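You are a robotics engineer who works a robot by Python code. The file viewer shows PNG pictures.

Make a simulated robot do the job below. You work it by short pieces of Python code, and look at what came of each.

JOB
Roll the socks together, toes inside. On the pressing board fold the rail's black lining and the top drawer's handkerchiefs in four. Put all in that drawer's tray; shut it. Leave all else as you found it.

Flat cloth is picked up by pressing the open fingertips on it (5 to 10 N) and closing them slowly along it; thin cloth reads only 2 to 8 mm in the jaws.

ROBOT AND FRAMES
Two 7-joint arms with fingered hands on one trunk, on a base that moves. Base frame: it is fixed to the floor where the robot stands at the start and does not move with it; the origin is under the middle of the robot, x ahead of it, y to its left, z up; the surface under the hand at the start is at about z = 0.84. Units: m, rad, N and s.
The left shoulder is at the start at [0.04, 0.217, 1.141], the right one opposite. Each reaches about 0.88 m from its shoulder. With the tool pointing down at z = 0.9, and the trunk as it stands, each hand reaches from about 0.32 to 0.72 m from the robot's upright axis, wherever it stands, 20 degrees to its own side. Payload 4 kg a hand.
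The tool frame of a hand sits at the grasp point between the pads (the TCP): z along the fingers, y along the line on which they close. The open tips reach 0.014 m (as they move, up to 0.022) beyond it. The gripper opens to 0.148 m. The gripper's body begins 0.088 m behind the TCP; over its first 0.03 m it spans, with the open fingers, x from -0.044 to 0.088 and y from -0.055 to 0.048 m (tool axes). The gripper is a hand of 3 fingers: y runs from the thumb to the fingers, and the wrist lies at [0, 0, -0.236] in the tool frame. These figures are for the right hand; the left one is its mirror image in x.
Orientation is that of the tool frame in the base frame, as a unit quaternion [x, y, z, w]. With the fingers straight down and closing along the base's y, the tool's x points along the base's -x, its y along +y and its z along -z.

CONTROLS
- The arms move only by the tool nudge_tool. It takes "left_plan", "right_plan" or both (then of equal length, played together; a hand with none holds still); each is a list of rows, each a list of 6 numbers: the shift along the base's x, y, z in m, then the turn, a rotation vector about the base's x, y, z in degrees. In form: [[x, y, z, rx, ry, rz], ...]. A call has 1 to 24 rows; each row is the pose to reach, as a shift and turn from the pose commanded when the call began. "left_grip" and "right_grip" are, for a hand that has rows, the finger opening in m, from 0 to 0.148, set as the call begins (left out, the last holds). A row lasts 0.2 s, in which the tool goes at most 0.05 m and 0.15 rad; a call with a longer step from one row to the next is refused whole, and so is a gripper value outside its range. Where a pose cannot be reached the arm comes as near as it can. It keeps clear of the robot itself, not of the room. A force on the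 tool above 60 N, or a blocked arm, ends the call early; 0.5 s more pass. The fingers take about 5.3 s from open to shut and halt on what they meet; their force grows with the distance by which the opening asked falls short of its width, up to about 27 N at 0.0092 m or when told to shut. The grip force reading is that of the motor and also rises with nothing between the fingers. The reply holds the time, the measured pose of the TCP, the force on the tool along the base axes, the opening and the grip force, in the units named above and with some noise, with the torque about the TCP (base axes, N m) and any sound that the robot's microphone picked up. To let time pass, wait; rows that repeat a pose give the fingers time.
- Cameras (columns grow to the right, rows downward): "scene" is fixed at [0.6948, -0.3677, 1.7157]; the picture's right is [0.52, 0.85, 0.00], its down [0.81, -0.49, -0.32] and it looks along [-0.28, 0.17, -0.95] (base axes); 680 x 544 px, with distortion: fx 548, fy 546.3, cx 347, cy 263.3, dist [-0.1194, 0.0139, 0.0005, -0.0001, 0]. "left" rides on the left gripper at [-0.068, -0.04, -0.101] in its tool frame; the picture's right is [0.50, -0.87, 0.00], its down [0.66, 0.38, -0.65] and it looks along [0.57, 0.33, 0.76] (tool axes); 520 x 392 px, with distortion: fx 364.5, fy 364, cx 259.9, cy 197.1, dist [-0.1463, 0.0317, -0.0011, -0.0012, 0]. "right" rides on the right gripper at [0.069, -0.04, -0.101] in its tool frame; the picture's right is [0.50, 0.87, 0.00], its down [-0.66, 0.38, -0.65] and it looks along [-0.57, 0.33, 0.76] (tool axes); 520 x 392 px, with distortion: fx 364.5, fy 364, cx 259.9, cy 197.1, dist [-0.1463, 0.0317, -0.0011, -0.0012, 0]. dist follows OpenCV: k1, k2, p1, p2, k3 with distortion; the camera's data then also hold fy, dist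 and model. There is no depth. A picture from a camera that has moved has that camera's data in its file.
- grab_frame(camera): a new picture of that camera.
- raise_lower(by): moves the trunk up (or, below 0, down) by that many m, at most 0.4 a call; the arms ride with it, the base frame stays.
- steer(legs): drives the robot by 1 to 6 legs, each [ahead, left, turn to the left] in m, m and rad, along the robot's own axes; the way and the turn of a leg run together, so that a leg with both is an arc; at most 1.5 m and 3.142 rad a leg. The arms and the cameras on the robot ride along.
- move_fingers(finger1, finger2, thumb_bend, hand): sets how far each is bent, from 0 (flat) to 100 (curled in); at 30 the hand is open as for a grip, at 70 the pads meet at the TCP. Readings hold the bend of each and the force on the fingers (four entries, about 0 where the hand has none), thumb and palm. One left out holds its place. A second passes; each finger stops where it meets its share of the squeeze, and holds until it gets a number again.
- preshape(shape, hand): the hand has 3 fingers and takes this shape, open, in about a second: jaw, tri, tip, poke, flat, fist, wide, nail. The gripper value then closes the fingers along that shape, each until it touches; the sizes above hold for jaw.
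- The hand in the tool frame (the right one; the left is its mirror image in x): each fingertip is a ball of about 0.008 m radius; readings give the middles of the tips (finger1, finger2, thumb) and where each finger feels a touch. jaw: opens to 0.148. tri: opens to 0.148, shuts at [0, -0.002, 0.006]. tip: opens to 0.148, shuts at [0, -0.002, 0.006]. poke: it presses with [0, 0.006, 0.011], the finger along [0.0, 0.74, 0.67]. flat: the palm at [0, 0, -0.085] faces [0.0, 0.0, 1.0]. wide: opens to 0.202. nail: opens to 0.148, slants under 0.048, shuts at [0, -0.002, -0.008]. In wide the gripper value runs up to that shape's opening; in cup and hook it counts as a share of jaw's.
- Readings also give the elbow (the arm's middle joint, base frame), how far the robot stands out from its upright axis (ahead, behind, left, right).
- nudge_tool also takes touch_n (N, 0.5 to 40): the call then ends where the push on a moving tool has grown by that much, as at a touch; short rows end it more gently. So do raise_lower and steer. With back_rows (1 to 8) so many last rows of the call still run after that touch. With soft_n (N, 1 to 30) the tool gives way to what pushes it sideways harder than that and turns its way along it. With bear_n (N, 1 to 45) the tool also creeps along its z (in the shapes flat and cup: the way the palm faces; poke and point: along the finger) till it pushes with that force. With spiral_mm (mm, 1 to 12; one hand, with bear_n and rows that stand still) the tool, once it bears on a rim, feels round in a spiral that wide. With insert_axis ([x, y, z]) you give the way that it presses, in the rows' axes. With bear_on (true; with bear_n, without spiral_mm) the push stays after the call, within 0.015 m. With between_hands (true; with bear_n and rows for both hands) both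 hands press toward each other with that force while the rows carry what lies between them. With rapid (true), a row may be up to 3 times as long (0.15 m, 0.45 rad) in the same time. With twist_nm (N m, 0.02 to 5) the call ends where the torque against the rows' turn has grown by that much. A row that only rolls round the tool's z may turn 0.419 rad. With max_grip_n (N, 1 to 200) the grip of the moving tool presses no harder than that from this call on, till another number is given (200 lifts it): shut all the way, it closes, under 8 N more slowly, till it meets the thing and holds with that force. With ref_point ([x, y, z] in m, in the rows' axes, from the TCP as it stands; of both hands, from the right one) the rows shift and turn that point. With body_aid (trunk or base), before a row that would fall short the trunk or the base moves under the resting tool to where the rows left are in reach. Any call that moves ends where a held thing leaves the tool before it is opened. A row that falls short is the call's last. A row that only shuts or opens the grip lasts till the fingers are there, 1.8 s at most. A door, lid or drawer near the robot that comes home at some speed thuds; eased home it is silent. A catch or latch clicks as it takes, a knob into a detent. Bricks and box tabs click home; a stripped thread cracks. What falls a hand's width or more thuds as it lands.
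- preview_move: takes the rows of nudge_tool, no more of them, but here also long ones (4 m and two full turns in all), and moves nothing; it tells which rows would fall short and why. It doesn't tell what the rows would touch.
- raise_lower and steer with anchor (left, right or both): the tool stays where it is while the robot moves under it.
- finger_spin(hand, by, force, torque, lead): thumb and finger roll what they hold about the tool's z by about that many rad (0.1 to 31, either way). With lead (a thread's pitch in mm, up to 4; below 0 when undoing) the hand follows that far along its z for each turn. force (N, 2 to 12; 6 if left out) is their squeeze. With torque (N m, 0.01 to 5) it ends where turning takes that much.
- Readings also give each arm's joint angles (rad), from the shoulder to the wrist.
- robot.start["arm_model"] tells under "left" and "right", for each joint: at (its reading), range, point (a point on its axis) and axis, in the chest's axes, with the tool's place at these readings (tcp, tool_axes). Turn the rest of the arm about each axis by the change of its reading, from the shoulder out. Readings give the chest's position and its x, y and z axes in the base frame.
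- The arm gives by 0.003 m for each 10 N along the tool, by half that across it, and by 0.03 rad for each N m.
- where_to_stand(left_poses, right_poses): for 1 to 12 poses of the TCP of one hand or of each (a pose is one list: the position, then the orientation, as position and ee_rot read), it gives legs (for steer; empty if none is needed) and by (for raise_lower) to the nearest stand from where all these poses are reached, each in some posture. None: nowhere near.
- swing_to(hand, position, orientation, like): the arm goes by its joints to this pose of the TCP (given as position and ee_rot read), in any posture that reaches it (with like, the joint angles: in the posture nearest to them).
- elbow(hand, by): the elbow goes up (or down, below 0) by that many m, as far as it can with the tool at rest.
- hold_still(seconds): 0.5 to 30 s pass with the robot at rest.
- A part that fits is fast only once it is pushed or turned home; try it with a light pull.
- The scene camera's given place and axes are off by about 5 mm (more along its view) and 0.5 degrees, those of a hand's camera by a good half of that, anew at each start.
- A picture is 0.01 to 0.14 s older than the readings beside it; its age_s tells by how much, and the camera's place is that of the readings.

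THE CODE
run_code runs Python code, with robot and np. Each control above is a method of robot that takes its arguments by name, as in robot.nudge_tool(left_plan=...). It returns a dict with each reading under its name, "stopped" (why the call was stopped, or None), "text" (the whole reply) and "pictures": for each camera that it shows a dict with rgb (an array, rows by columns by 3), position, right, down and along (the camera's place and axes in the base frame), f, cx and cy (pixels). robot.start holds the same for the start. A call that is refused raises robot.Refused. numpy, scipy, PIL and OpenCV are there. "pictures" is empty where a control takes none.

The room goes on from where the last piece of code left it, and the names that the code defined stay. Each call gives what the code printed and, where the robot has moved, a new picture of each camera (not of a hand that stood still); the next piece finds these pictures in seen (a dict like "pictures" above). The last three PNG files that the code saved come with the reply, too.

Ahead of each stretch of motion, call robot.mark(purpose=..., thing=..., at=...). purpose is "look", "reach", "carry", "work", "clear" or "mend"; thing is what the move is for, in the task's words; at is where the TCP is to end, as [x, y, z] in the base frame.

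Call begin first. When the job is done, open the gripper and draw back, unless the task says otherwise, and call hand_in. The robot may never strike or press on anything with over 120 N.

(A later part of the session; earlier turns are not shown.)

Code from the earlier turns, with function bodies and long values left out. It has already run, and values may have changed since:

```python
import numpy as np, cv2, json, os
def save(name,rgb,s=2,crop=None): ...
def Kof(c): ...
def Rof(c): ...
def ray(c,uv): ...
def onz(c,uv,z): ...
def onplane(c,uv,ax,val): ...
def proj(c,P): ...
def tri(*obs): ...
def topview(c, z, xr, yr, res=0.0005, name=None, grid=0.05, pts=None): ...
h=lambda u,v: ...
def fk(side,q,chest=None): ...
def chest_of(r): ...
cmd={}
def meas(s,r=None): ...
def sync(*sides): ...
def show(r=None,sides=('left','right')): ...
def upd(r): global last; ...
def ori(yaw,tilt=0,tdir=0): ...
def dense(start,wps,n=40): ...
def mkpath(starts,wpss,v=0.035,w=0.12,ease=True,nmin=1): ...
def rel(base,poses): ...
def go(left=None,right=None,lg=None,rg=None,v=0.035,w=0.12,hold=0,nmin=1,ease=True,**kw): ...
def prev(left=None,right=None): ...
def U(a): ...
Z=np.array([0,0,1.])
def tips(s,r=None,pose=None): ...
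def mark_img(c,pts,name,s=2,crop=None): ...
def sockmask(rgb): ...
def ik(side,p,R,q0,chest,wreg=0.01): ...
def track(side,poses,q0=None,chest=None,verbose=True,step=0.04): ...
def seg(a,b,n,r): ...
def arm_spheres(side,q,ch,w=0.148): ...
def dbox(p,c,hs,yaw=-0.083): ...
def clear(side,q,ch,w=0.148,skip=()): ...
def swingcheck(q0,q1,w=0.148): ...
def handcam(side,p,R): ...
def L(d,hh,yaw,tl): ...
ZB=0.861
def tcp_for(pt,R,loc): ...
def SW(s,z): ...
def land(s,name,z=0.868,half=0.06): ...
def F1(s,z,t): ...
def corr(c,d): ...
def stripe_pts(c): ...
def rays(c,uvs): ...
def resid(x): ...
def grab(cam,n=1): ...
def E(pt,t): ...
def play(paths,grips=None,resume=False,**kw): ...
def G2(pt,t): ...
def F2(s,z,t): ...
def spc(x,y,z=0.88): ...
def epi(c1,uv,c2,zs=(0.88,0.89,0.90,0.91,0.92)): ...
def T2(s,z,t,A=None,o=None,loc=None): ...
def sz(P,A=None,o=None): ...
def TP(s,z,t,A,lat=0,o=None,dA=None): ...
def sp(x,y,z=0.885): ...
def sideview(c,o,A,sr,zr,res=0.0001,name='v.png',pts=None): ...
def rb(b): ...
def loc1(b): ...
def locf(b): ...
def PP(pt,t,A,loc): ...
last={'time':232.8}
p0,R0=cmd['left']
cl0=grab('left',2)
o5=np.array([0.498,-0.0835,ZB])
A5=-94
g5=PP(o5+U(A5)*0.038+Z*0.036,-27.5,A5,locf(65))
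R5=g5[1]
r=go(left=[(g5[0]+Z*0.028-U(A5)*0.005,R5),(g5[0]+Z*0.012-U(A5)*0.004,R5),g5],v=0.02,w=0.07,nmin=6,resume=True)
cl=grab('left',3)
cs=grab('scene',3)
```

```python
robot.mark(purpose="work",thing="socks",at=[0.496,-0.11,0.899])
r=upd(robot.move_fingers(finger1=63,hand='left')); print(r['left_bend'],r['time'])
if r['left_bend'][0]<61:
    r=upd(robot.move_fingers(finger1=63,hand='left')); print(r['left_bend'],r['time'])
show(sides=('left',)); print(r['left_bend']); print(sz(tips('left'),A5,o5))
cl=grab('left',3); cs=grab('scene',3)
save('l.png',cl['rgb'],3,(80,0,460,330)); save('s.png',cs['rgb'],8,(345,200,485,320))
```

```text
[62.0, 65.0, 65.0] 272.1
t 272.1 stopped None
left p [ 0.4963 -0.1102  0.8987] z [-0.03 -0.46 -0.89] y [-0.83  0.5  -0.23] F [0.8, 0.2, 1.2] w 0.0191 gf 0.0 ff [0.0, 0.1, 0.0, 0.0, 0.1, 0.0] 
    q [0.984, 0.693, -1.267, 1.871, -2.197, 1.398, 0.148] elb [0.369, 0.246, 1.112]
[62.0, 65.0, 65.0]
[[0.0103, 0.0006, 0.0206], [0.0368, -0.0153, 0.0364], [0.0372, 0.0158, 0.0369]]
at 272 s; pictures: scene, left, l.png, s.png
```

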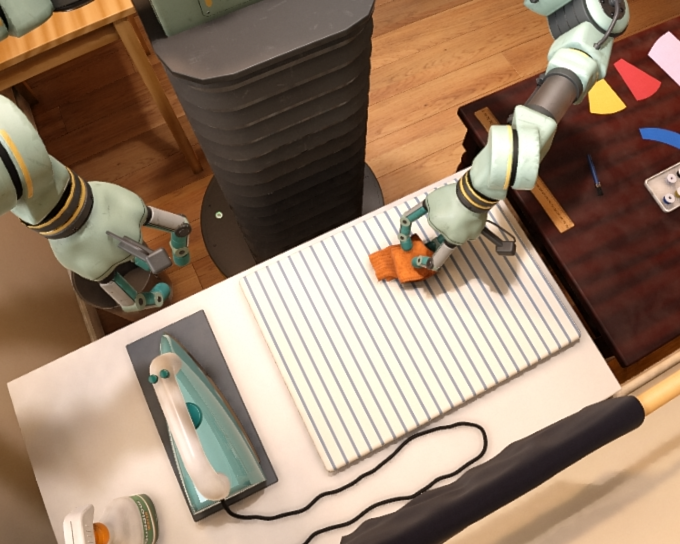

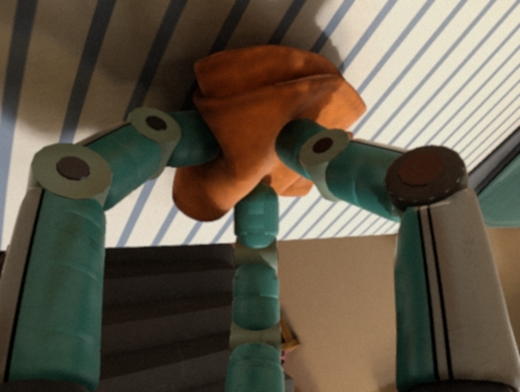

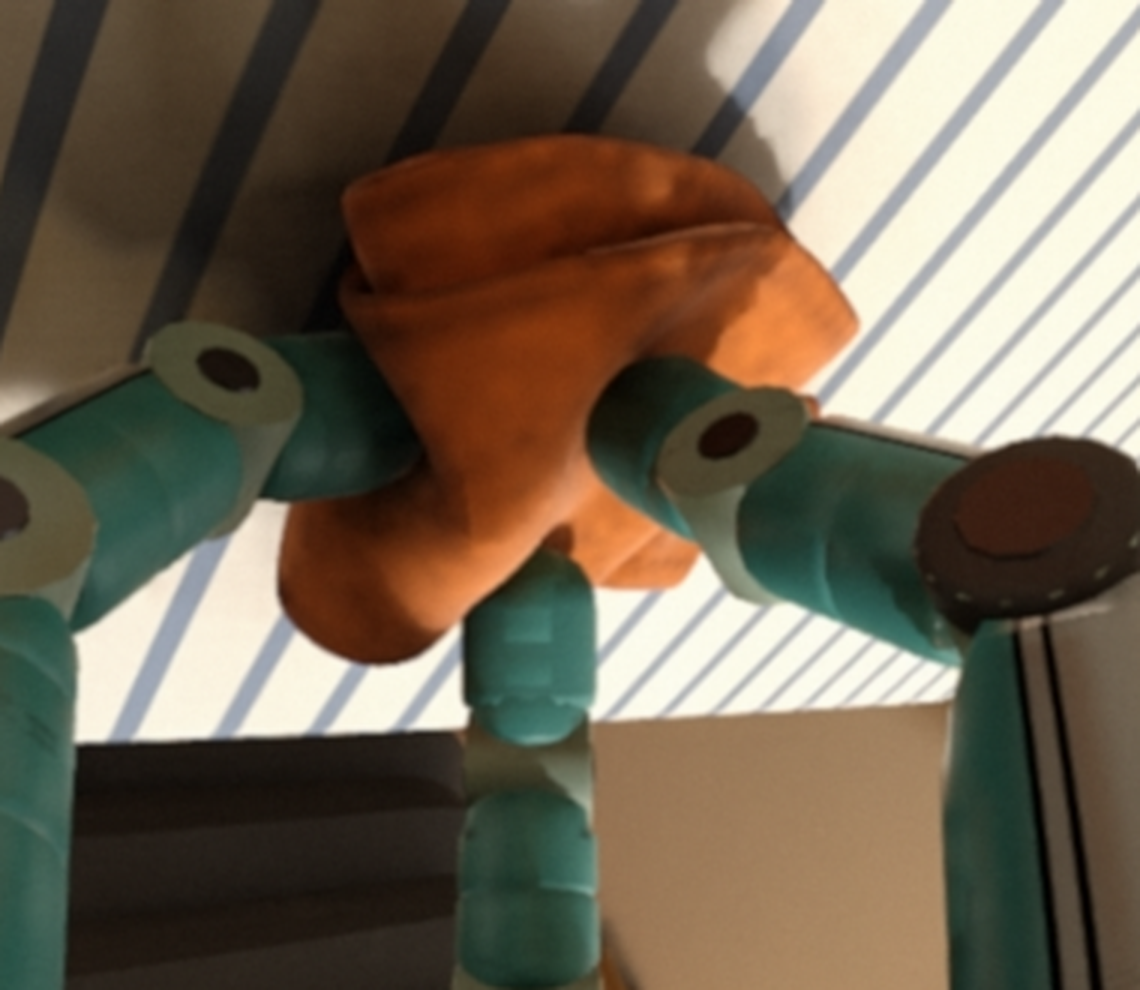

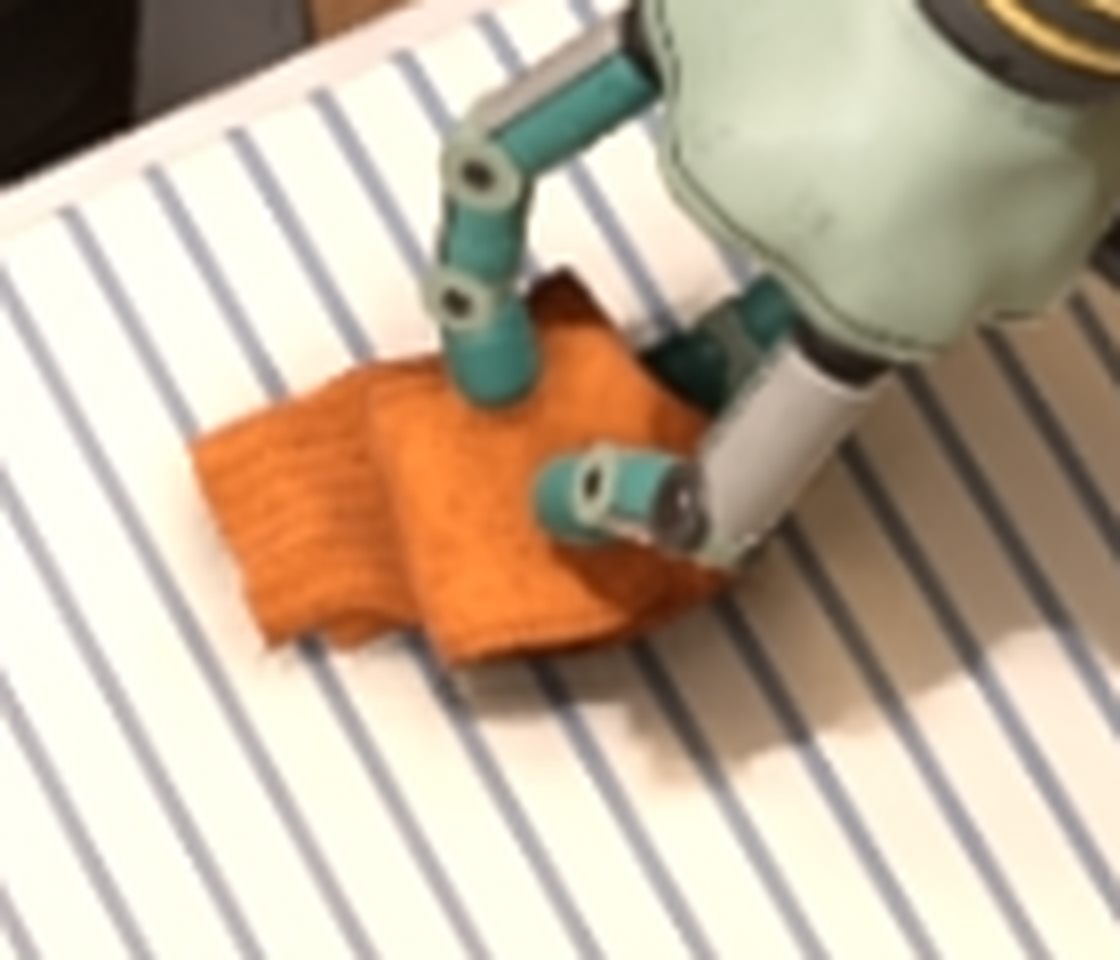

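```python
T=np.array(r['left_fingertips']); pc5=(T[0]+(T[1]+T[2])/2)/2
sh=np.array([-0.003,0.135,0]); o6=o5+sh
W=[PP(o5+U(A5)*0.015+Z*0.032,-27.5,A5,pc5),PP(o6+U(A5)*0.0235+Z*0.033,-25,A5,pc5)]
robot.mark(purpose="carry",thing="socks",at=W[-1][0].round(3).tolist())
r=go(left=W,v=0.022,resume=True)
show(sides=('left',)); print(r['left_bend']); print(sz(tips('left'),A5,o6))
cl=grab('left',3); cs=grab('scene',3)
save('l.png',cl['rgb'],3,(80,0,460,330)); topview(cs,0.88,(0.42,0.58),(-0.10,0.09),0.0002,'s.png',grid=0.02)
```

```text
t 274.4 stopped None
left p [0.4932 0.0257 0.9026] z [-0.03 -0.42 -0.91] y [-0.83  0.51 -0.21] F [1.0, -0.5, 1.6] w 0.0187 gf 0.0 ff [0.1, 0.0, 0.0, 0.0, 0.0, 0.0] 
    q [0.955, 0.995, -1.23, 1.89, -2.023, 1.377, -0.127] elb [0.309, 0.331, 1.15]
[62.0, 65.0, 66.0]
[[0.0081, 0.0007, 0.0264], [0.0358, -0.0154, 0.0399], [0.0363, 0.0156, 0.0404]]
at 274 s; pictures: scene, left, l.png, s.png
```

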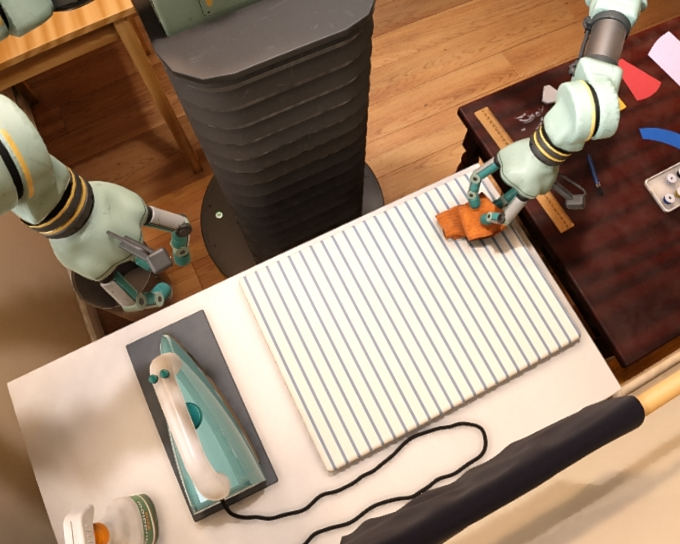

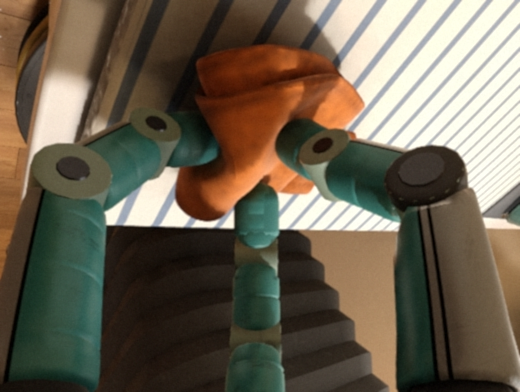

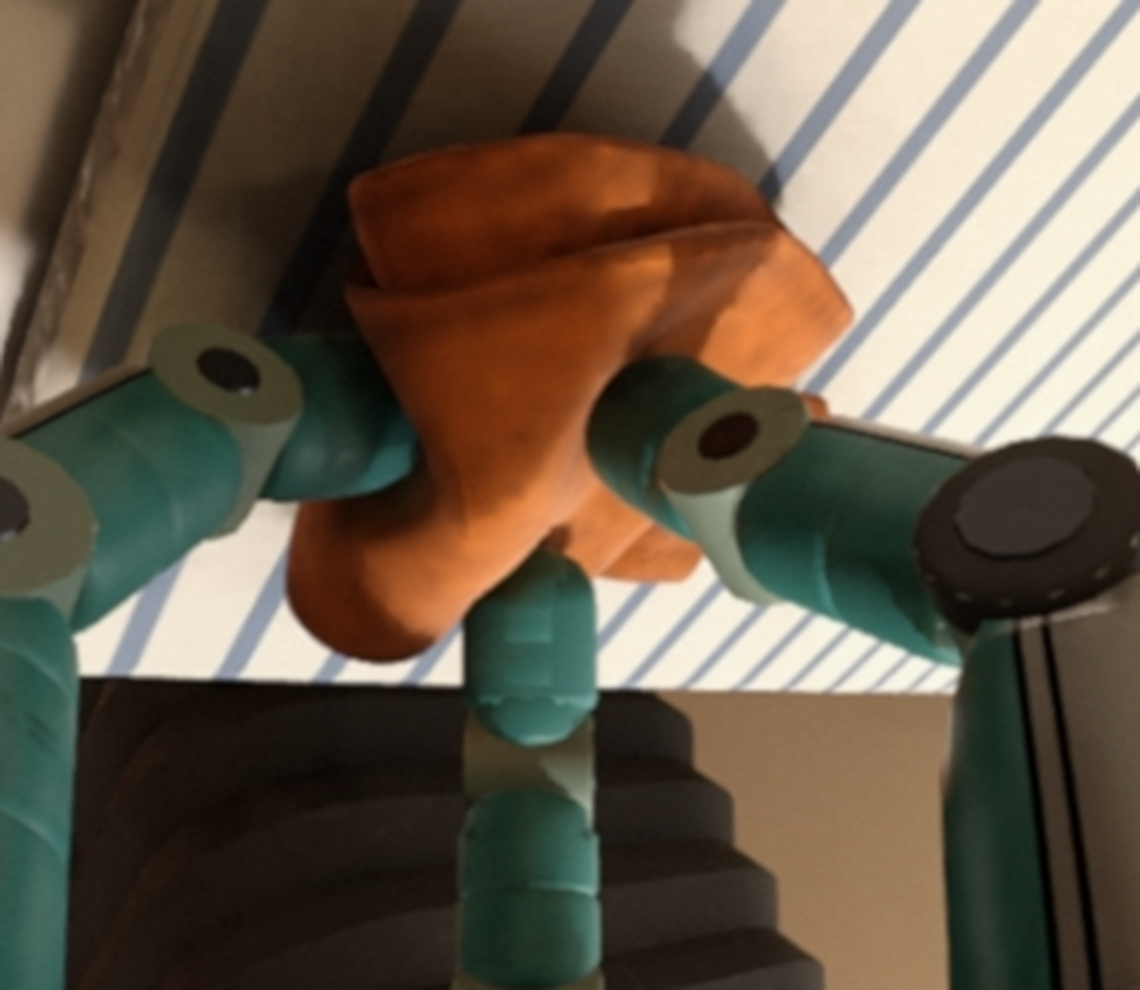

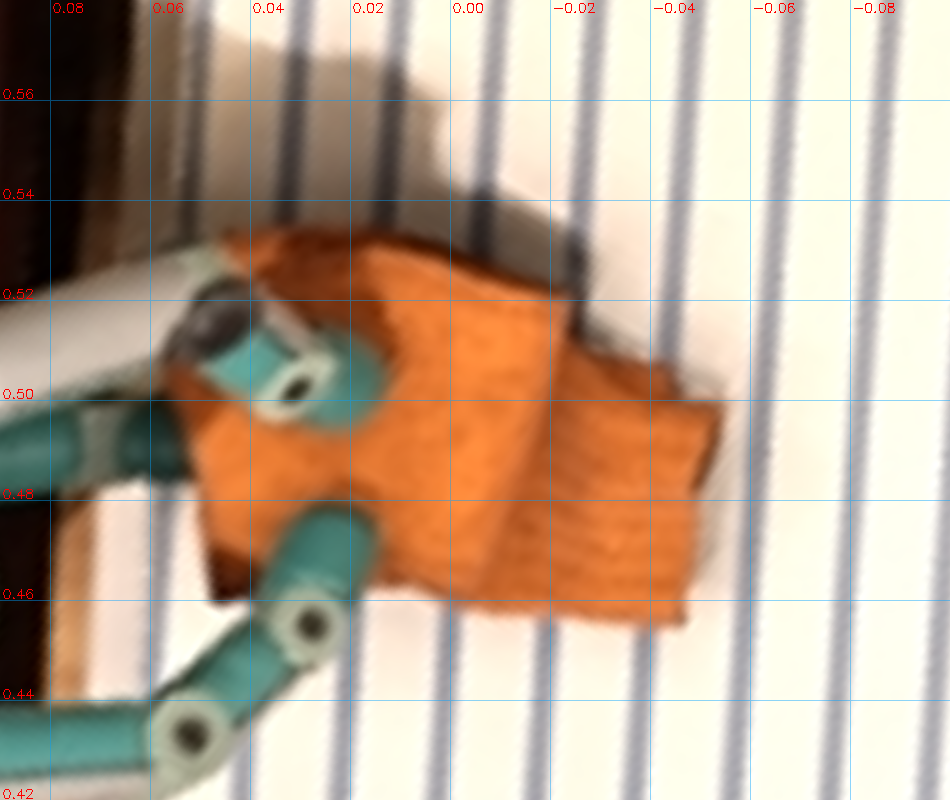

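```python
pS=o6+U(A5)*0.0235; pS[2]=ZB
def Q(d,z,t,A): return PP(pS+U(-102)*d+Z*z,t,A,pc5)
W=[Q(0.010,0.046,-5,-96),Q(0.030,0.055,22,-99),Q(0.052,0.052,48,-102),Q(0.069,0.041,63,-104)]
robot.mark(purpose="work",thing="socks",at=[0.476,-0.052,0.89])
q=track('left',W)
r=go(left=W,w=0.11,resume=True)
show(sides=('left',)); print(r['left_bend']); print(tips('left'))
cl=grab('left',3); cs=grab('scene',3)
save('l.png',cl['rgb'],3,(80,0,460,392)); save('s.png',cs['rgb'],8,(390,170,530,290))
```

```text
[0.49 0.01 0.91] err 0.000 0.0 q [ 1.19  0.82 -1.46  1.97 -2.37  1.73  0.06] elb [0.37 0.28 1.17] wr [0.49 0.03 1.15]
[ 0.49 -0.01  0.92] err 0.000 0.0 q [ 1.41  0.47 -1.81  1.92 -2.6   2.12  0.16] elb [0.44 0.17 1.21] wr [ 0.47 -0.1   1.14]
[ 0.48 -0.03  0.91] err 0.000 0.0 q [ 1.48  0.08 -2.13  1.69 -2.65  2.37  0.15] elb [0.46 0.03 1.22] wr [ 0.44 -0.2   1.07]
[ 0.48 -0.05  0.9 ] err 0.000 0.0 q [ 1.43 -0.16 -2.34  1.46 -2.64  2.47  0.07] elb [ 0.44 -0.05  1.2 ] wr [ 0.43 -0.25  1.01]
t 278.2 stopped None
left p [ 0.4766 -0.0481  0.8989] z [ 0.22  0.86 -0.45] y [-0.78  0.43  0.44] F [1.2, 0.3, 1.3] w 0.0184 gf 0.2 ff [0.1, 0.1, 0.0, 0.0, 0.0, 0.1] 
    q [1.459, -0.176, -2.386, 1.494, -2.543, 2.388, 0.159] elb [0.441, -0.056, 1.209]
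[63.0, 65.0, 66.0]
[[ 0.4811 -0.033   0.9161]
 [ 0.462  -0.0429  0.8888]
 [ 0.492  -0.0511  0.8885]]
at 278 s; pictures: scene, left, l.png, s.png
```

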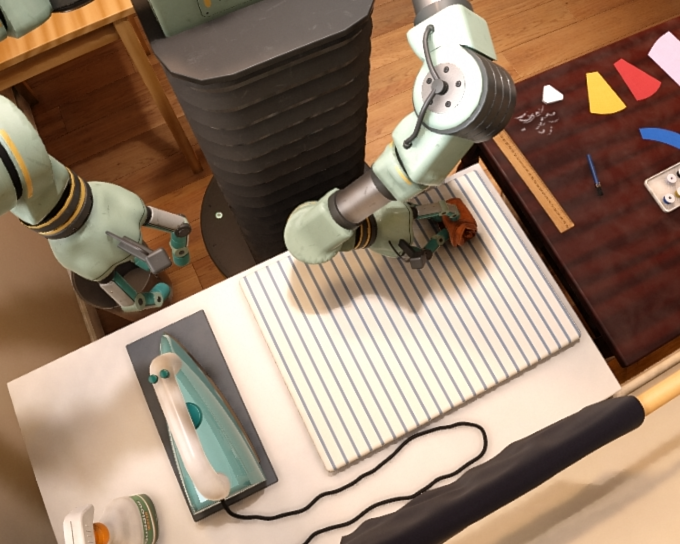

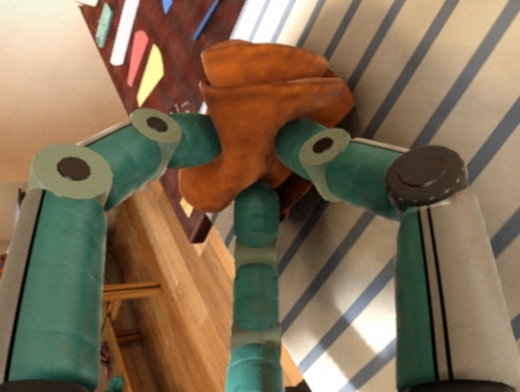

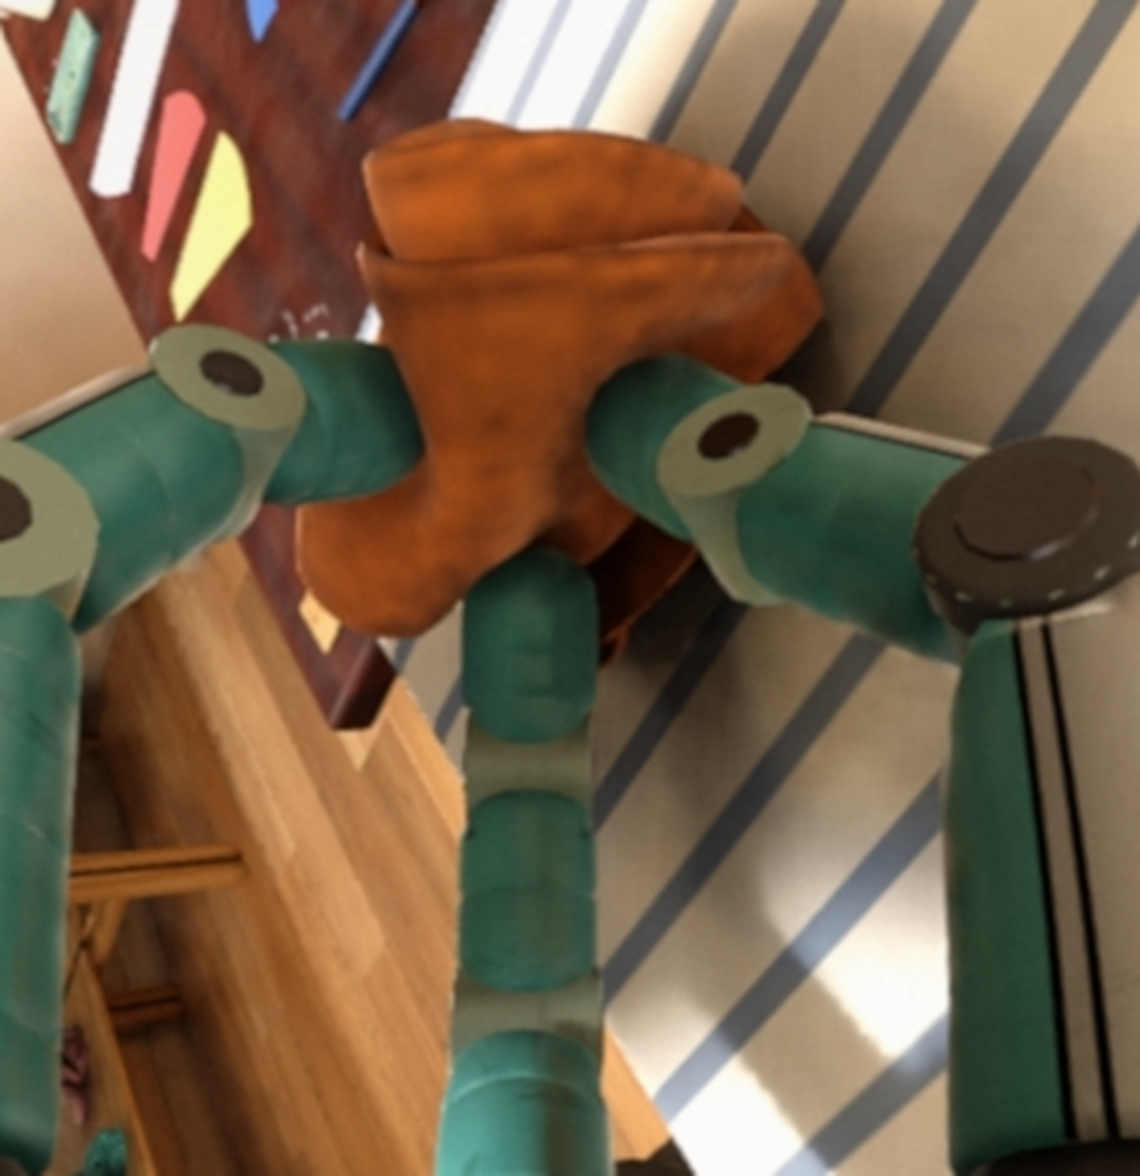

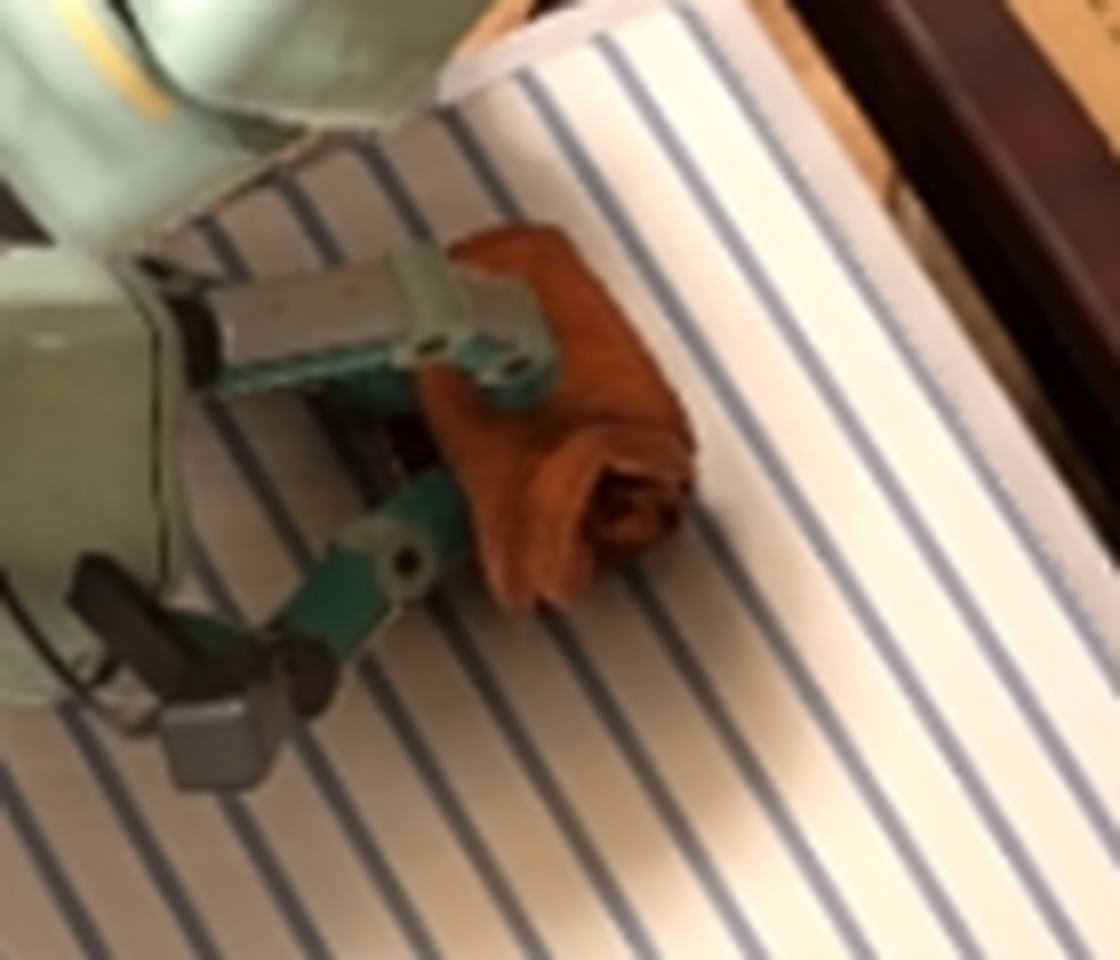

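```python
print(onz(cl,(353,100),0.872), onz(cl,(80+610/3,660/3),0.866))
W=[Q(0.081,0.037,70,-105),Q(0.092,0.031,64,-105),Q(0.098,0.028,53,-105)]
r=go(left=W,w=0.07,v=0.012,resume=True)
show(sides=('left',)); print(r['left_bend']); print(tips('left'))
cl=grab('left',3); cs=grab('scene',3)
save('l.png',cl['rgb'],3,(80,0,460,392)); save('s.png',cs['rgb'],8,(380,170,520,290))
```

```text
[ 0.5142 -0.0495  0.872 ] [ 0.4535 -0.0415  0.866 ]
t 280.4 stopped None
left p [ 0.4706 -0.0764  0.8872] z [ 0.21  0.77 -0.6 ] y [-0.76  0.52  0.4 ] F [1.8, 1.0, 1.0] w 0.0184 gf 0.1 ff [0.0, 0.0, 0.0, 0.0, 0.0, 0.0] 
    q [1.449, -0.126, -2.262, 1.545, -2.543, 2.299, 0.215] elb [0.446, -0.041, 1.208]
[63.0, 65.0, 66.0]
[[ 0.4745 -0.0598  0.9009]
 [ 0.4556 -0.0727  0.8771]
 [ 0.4854 -0.0814  0.8768]]
at 280 s; pictures: scene, left, l.png, s.png
```

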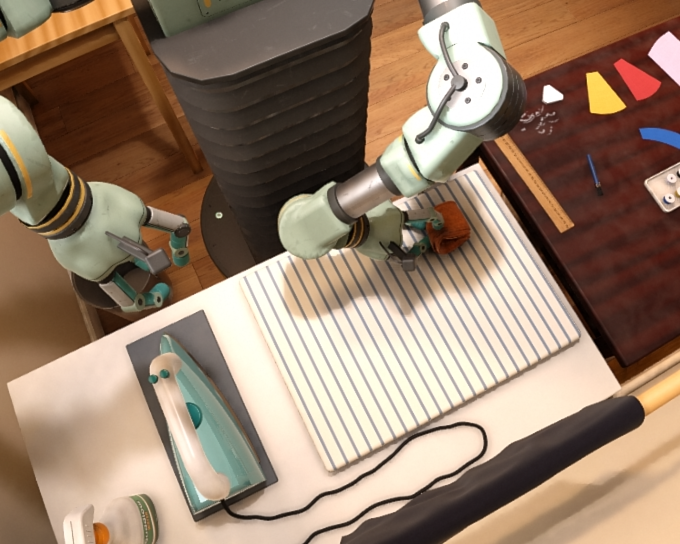

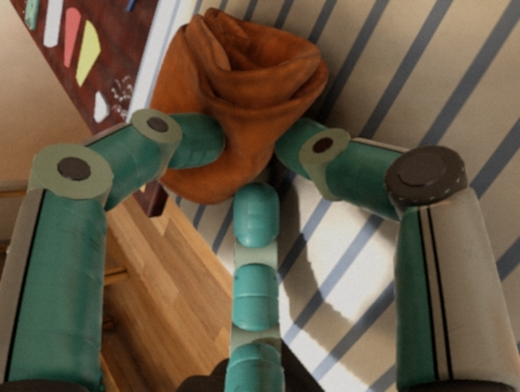

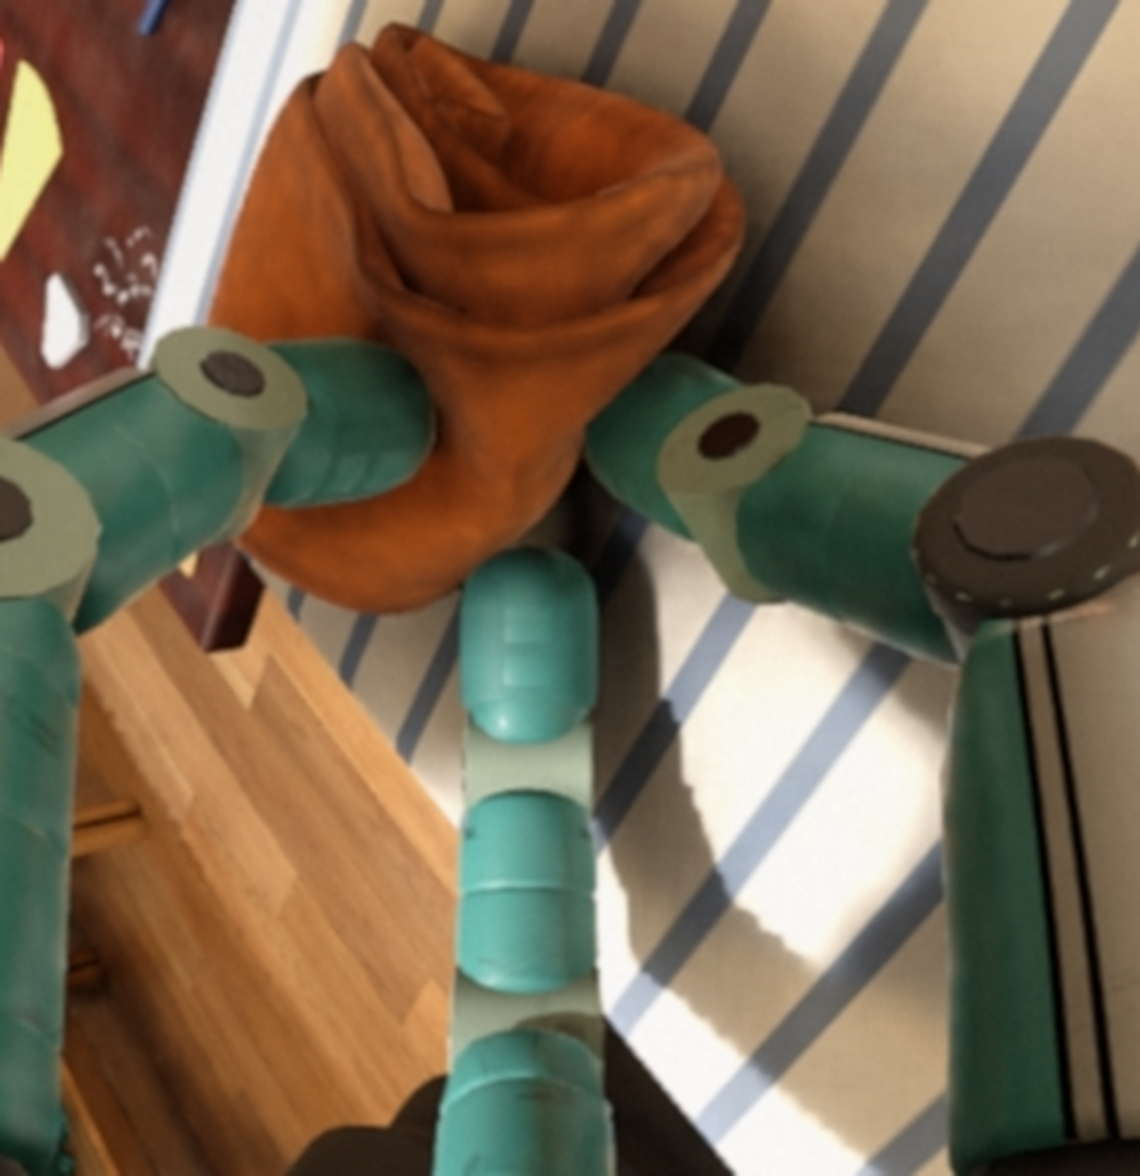

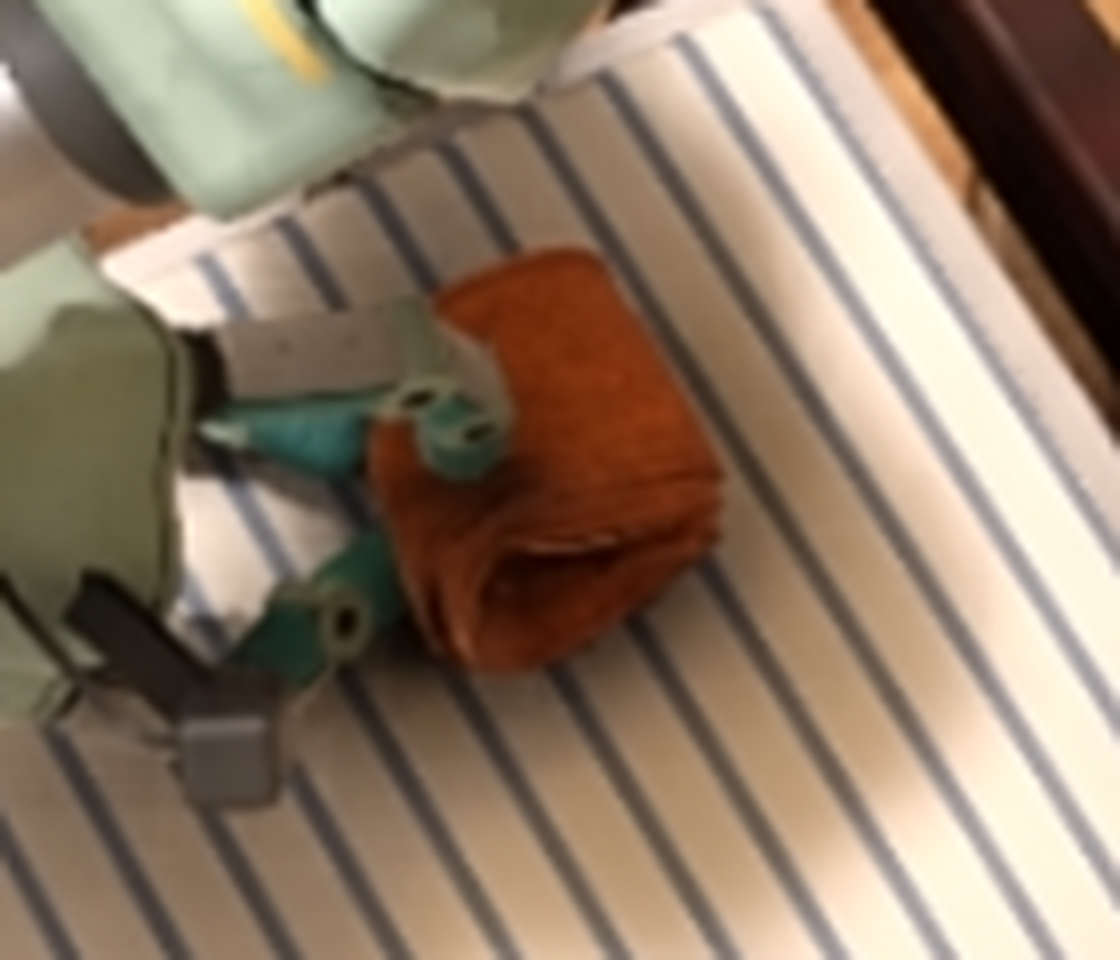

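```python
robot.mark(purpose="work",thing="socks",at=[0.47,-0.078,0.888])
r=upd(robot.move_fingers(finger2=56,thumb_bend=56,hand='left')); print(r['left_bend'],r['time'],r['left_finger forces'])
l1=np.array(r['left_fingertips'][0]); p0,R0=cmd['left']; t1=p0+R0.apply(l1); print(t1)
W=[PP(t1+Z*-0.005+U(-104)*0.001,35,-105,l1),PP(t1+Z*-0.015+U(-104)*0.001,10,-105,l1)]
r=go(left=W,w=0.09,resume=True)
show(sides=('left',)); print(r['left_bend']); print(tips('left'))
cl=grab('left',3)
save('l.png',cl['rgb'],3,(80,0,460,392))
robot.mark(purpose="clear",thing="socks",at=[0.46,-0.07,0.94])
p0,R0=cmd['left']
r=go(left=[(p0+[0,0,0.012],R0),(p0+[0,0,0.03],ori(135,5,-105))],v=0.008,resume=True)
cl0=grab('left',2); save('l0.png',cl0['rgb'],3,(80,0,460,392))
```

```text
[63.0, 56.0, 57.0] 281.8 [0.0, 0.1, 0.0, 0.0, 6.1, 0.0]
[ 0.4741 -0.0603  0.9011]
STOP: stopped in row 4 (left hand): the held thing left the tool; the commanded pose is now the measured one
t 284.9 stopped None
left p [ 0.469  -0.0823  0.8886] z [ 0.05  0.17 -0.98] y [-0.71  0.7   0.09] F [0.2, -0.1, 0.8] w 0.0335 gf 0.0 ff [0.1, 0.0, 0.0, 0.0, 0.1, 0.0] 
    q [1.363, 0.414, -1.801, 1.92, -2.485, 1.843, 0.281] elb [0.444, 0.149, 1.193]
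[63.0, 56.0, 56.0]
[[ 0.4741 -0.0611  0.887 ]
 [ 0.4367 -0.0889  0.8801]
 [ 0.4933 -0.1047  0.8797]]
at 287 s; pictures: scene, left, l.png, l0.png
```

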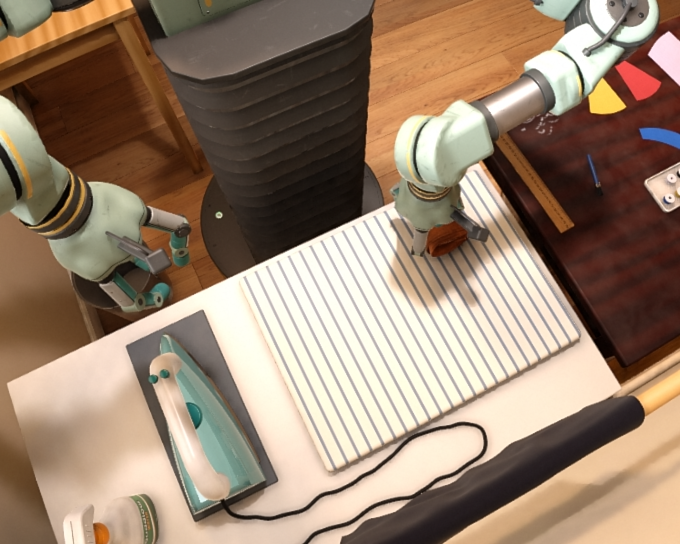

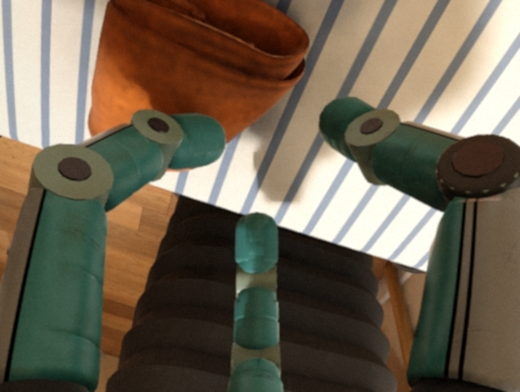

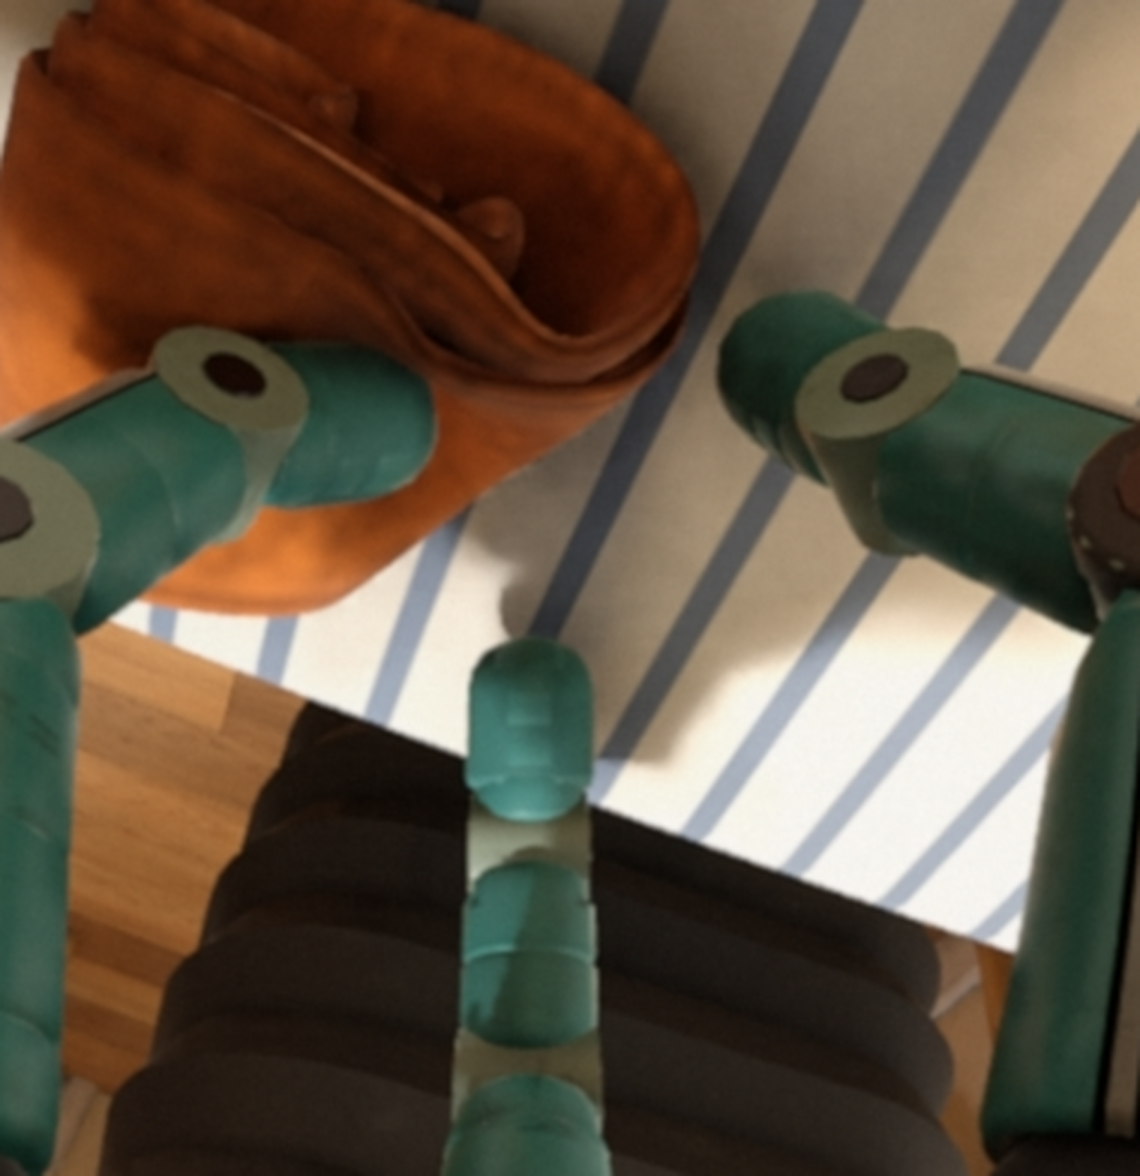

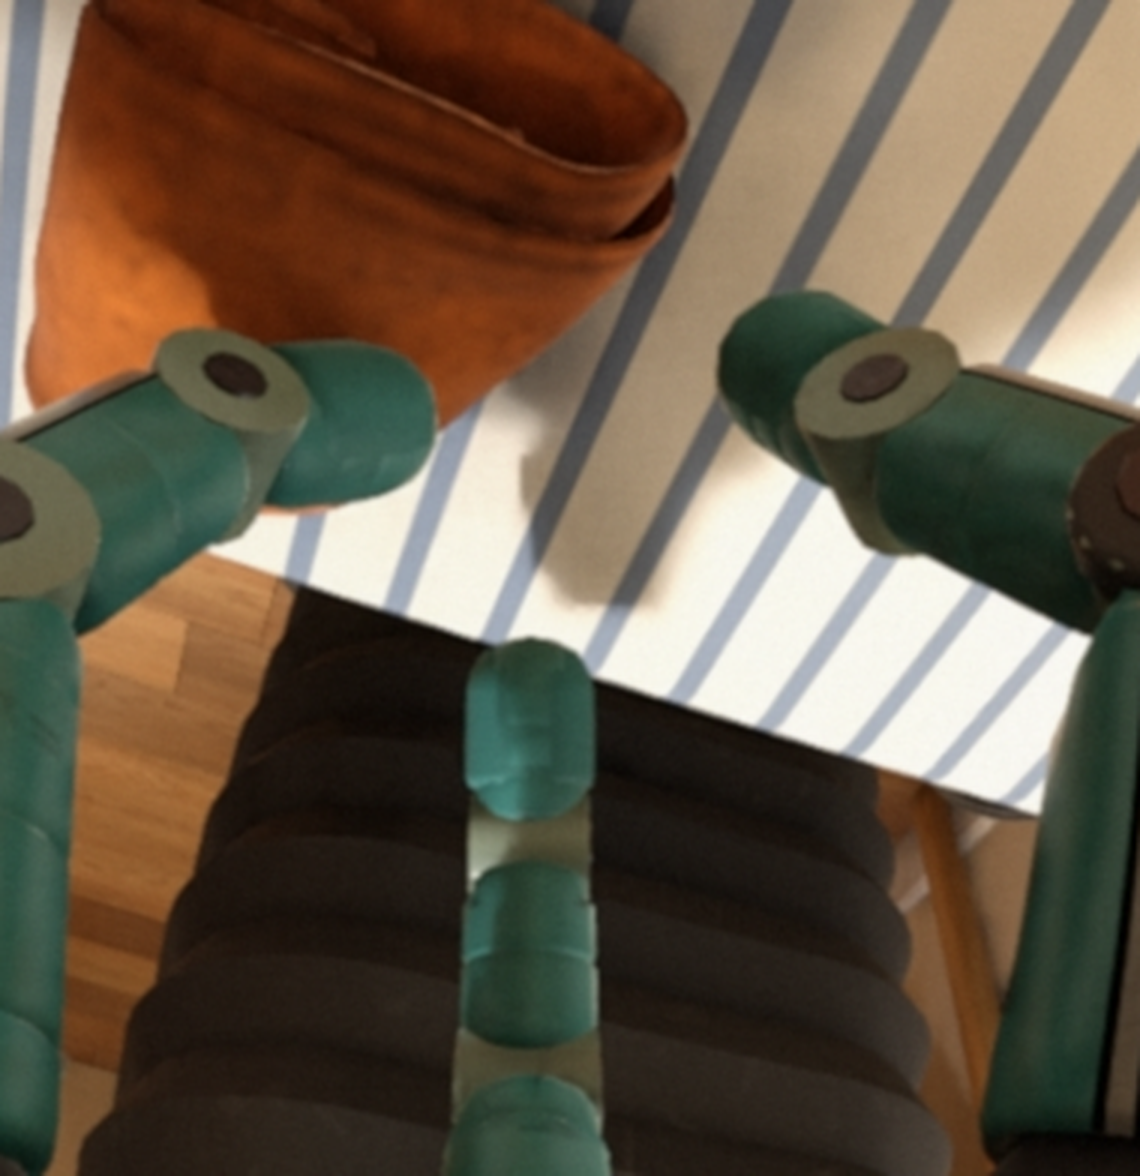

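```python
ch=chest_of(last)
WL=[([0.45,-0.06,1.0],ori(150,35,175)),([0.58,-0.13,1.13],ori(165,90,165)),([0.70,-0.18,1.15],ori(165,125,165)),([0.765,-0.195,1.21],ori(165,135,165)),([0.62,-0.17,1.30],ori(165,95,165)),([0.48,-0.15,1.22],ori(165,40,165)),([0.62,-0.16,0.96],ori(165,30,165)),([0.46,-0.15,0.885],ori(165,45,165))]
WR=[([0.45,-0.42,1.15],ori(-130,45,-160)),([0.58,-0.42,1.15],ori(-175,90,-175)),([0.70,-0.41,1.16],ori(-175,125,-175)),([0.755,-0.40,1.21],ori(-175,135,-175)),([0.60,-0.38,1.30],ori(-175,95,-175)),([0.46,-0.36,1.22],ori(-175,40,-175)),([0.60,-0.37,0.96],ori(-175,30,-175)),([0.44,-0.36,0.885],ori(-175,45,-175))]
for s,Wp in (('left',WL),('right',WR)):
    q=None
    for w_ in Wp:
        q=track(s,[w_],q0=q); cc=clear(s,q,ch,0.04); k=min(cc,key=cc.get); print('      ',k,round(cc[k],3), 'handle',round(cc['handle'],3))
for i in range(2,9):
    r_=robot.preview_move(left_plan=rel(cmd['left'],[(np.array(p),R) for p,R in WL[:i]]),right_plan=rel(cmd['right'],[(np.array(p),R) for p,R in WR[:i]])) if i in (4,) else None
    if r_: print(r_['text'][:1200])
```

```text
[ 0.45 -0.06  1.  ] err 0.013 3.2 q [ 1.89  0.36 -2.3   2.49 -2.84  1.6   1.41] elb [0.45 0.14 1.36] wr [ 0.34 -0.06  1.2 ]
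       board 0.108 handle 0.411
[ 0.58 -0.13  1.13] err 0.045 23.4 q [ 2.33 -0.38 -2.55  2.26 -2.84  1.76  2.4 ] elb [ 0.35 -0.11  1.48] wr [ 0.33 -0.18  1.21]
       lining 0.186 handle 0.327
[ 0.7  -0.18  1.15] err 0.063 44.8 q [ 2.12 -0.37 -2.55  1.65 -2.84  1.8   2.16] elb [ 0.38 -0.11  1.42] wr [ 0.45 -0.27  1.2 ]
       lining 0.062 handle 0.233
[ 0.76 -0.2   1.21] err 0.057 48.8 q [ 2.05 -0.32 -2.55  1.28 -2.84  1.6   2.06] elb [ 0.4 -0.1  1.4] wr [ 0.54 -0.28  1.24]
       lining -0.025 handle 0.254
[ 0.62 -0.17  1.3 ] err 0.022 15.1 q [ 2.64 -0.22 -2.55  2.15 -2.84  1.42  2.36] elb [ 0.28 -0.06  1.57] wr [ 0.38 -0.17  1.33]
       lining 0.136 handle 0.399
[ 0.48 -0.15  1.22] err 0.000 0.0 q [ 2.76  0.12 -2.38  2.34 -1.97  0.71  1.81] elb [0.26 0.07 1.6 ] wr [ 0.33 -0.11  1.4 ]
       lining 0.256 handle 0.39
[ 0.62 -0.16  0.96] err 0.000 0.0 q [ 1.95  0.06 -2.55  1.76 -2.3   0.69  1.74] elb [0.45 0.03 1.38] wr [ 0.51 -0.13  1.16]
       board 0.077 handle 0.316
[ 0.46 -0.15  0.88] err 0.019 12.8 q [ 1.77 -0.2  -2.55  2.16 -2.84  1.44  2.2 ] elb [ 0.44 -0.06  1.32] wr [ 0.33 -0.16  1.09]
       board 0.009 handle 0.299
[ 0.45 -0.42  1.15] err 0.009 2.7 q [ 1.78  1.28 -1.57  2.49 -2.29  1.3   0.01] elb [ 0.17 -0.73  1.3 ] wr [ 0.31 -0.49  1.32]
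       wall 0.096 handle 0.155
[ 0.58 -0.42  1.15] err 0.008 5.8 q [ 0.27 -0.16  0.37  2.29 -2.84  1.26 -0.93] elb [ 0.19 -0.34  0.93] wr [ 0.35 -0.46  1.12]
       handle 0.096 handle 0.096
[ 0.7  -0.41  1.16] err 0.000 0.0 q [ 0.52 -0.32  0.51  1.52 -1.64  0.8  -2.15] elb [ 0.27 -0.29  0.98] wr [ 0.51 -0.43  1.02]
       handle 0.007 handle 0.007
[ 0.76 -0.4   1.21] err 0.000 0.0 q [ 0.77 -0.31  0.62  1.15 -1.42  0.96 -2.59] elb [ 0.33 -0.3   1.03] wr [ 0.59 -0.41  1.04]
       lining -0.013 handle 0.031
[ 0.6  -0.38  1.3 ] err 0.020 15.0 q [ 0.59  0.32  0.03  2.27 -2.84  1.25 -0.33] elb [ 0.27 -0.51  1.  ] wr [ 0.38 -0.48  1.25]
       iron 0.068 handle 0.109
[ 0.46 -0.36  1.22] err 0.000 0.0 q [ 1.91  0.85 -1.39  2.48 -2.41  1.94  0.84] elb [ 0.29 -0.65  1.36] wr [ 0.31 -0.37  1.4 ]
       wall 0.182 handle 0.237
[ 0.6  -0.37  0.96] err 0.000 0.0 q [ 1.35  0.71 -1.61  1.88 -2.67  1.42  0.74] elb [ 0.33 -0.61  1.2 ] wr [ 0.48 -0.38  1.16]
       iron 0.074 handle 0.09
[ 0.44 -0.36  0.88] err 0.024 18.3 q [-0.23  0.41 -0.04  2.26 -2.84  1.24 -0.35] elb [ 0.01 -0.51  0.94] wr [ 0.27 -0.47  1.02]
       board -0.004 handle 0.039
left hand would fall short: row 1, 2, 3, 4 (row 1: joint 4, 5 at its end (1 is at the shoulder); short by 0.012 m and 0.087 rad; another posture of the arm reaches the last pose; with body_aid the robot looks for a place from which the rows are in reach)
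right hand would fall short: row 1, 2, 3, 4 (row 1: joint 4 at its end (1 is at the shoulder); short by 0.003 m and 0.105 rad; another posture of the arm reaches the last pose; with body_aid the robot looks for a place from which the rows are in reach)
left fingertips at the last pose, as now bent (base frame): [[0.782, -0.18, 1.207], [0.774, -0.227, 1.202], [0.746, -0.19, 1.238]]
right fingertips at the last pose, as now bent (base frame): [[0.768, -0.419, 1.207], [0.765, -0.38, 1.207], [0.743, -0.401, 1.231]]
at 287 s; pictures: scene
```

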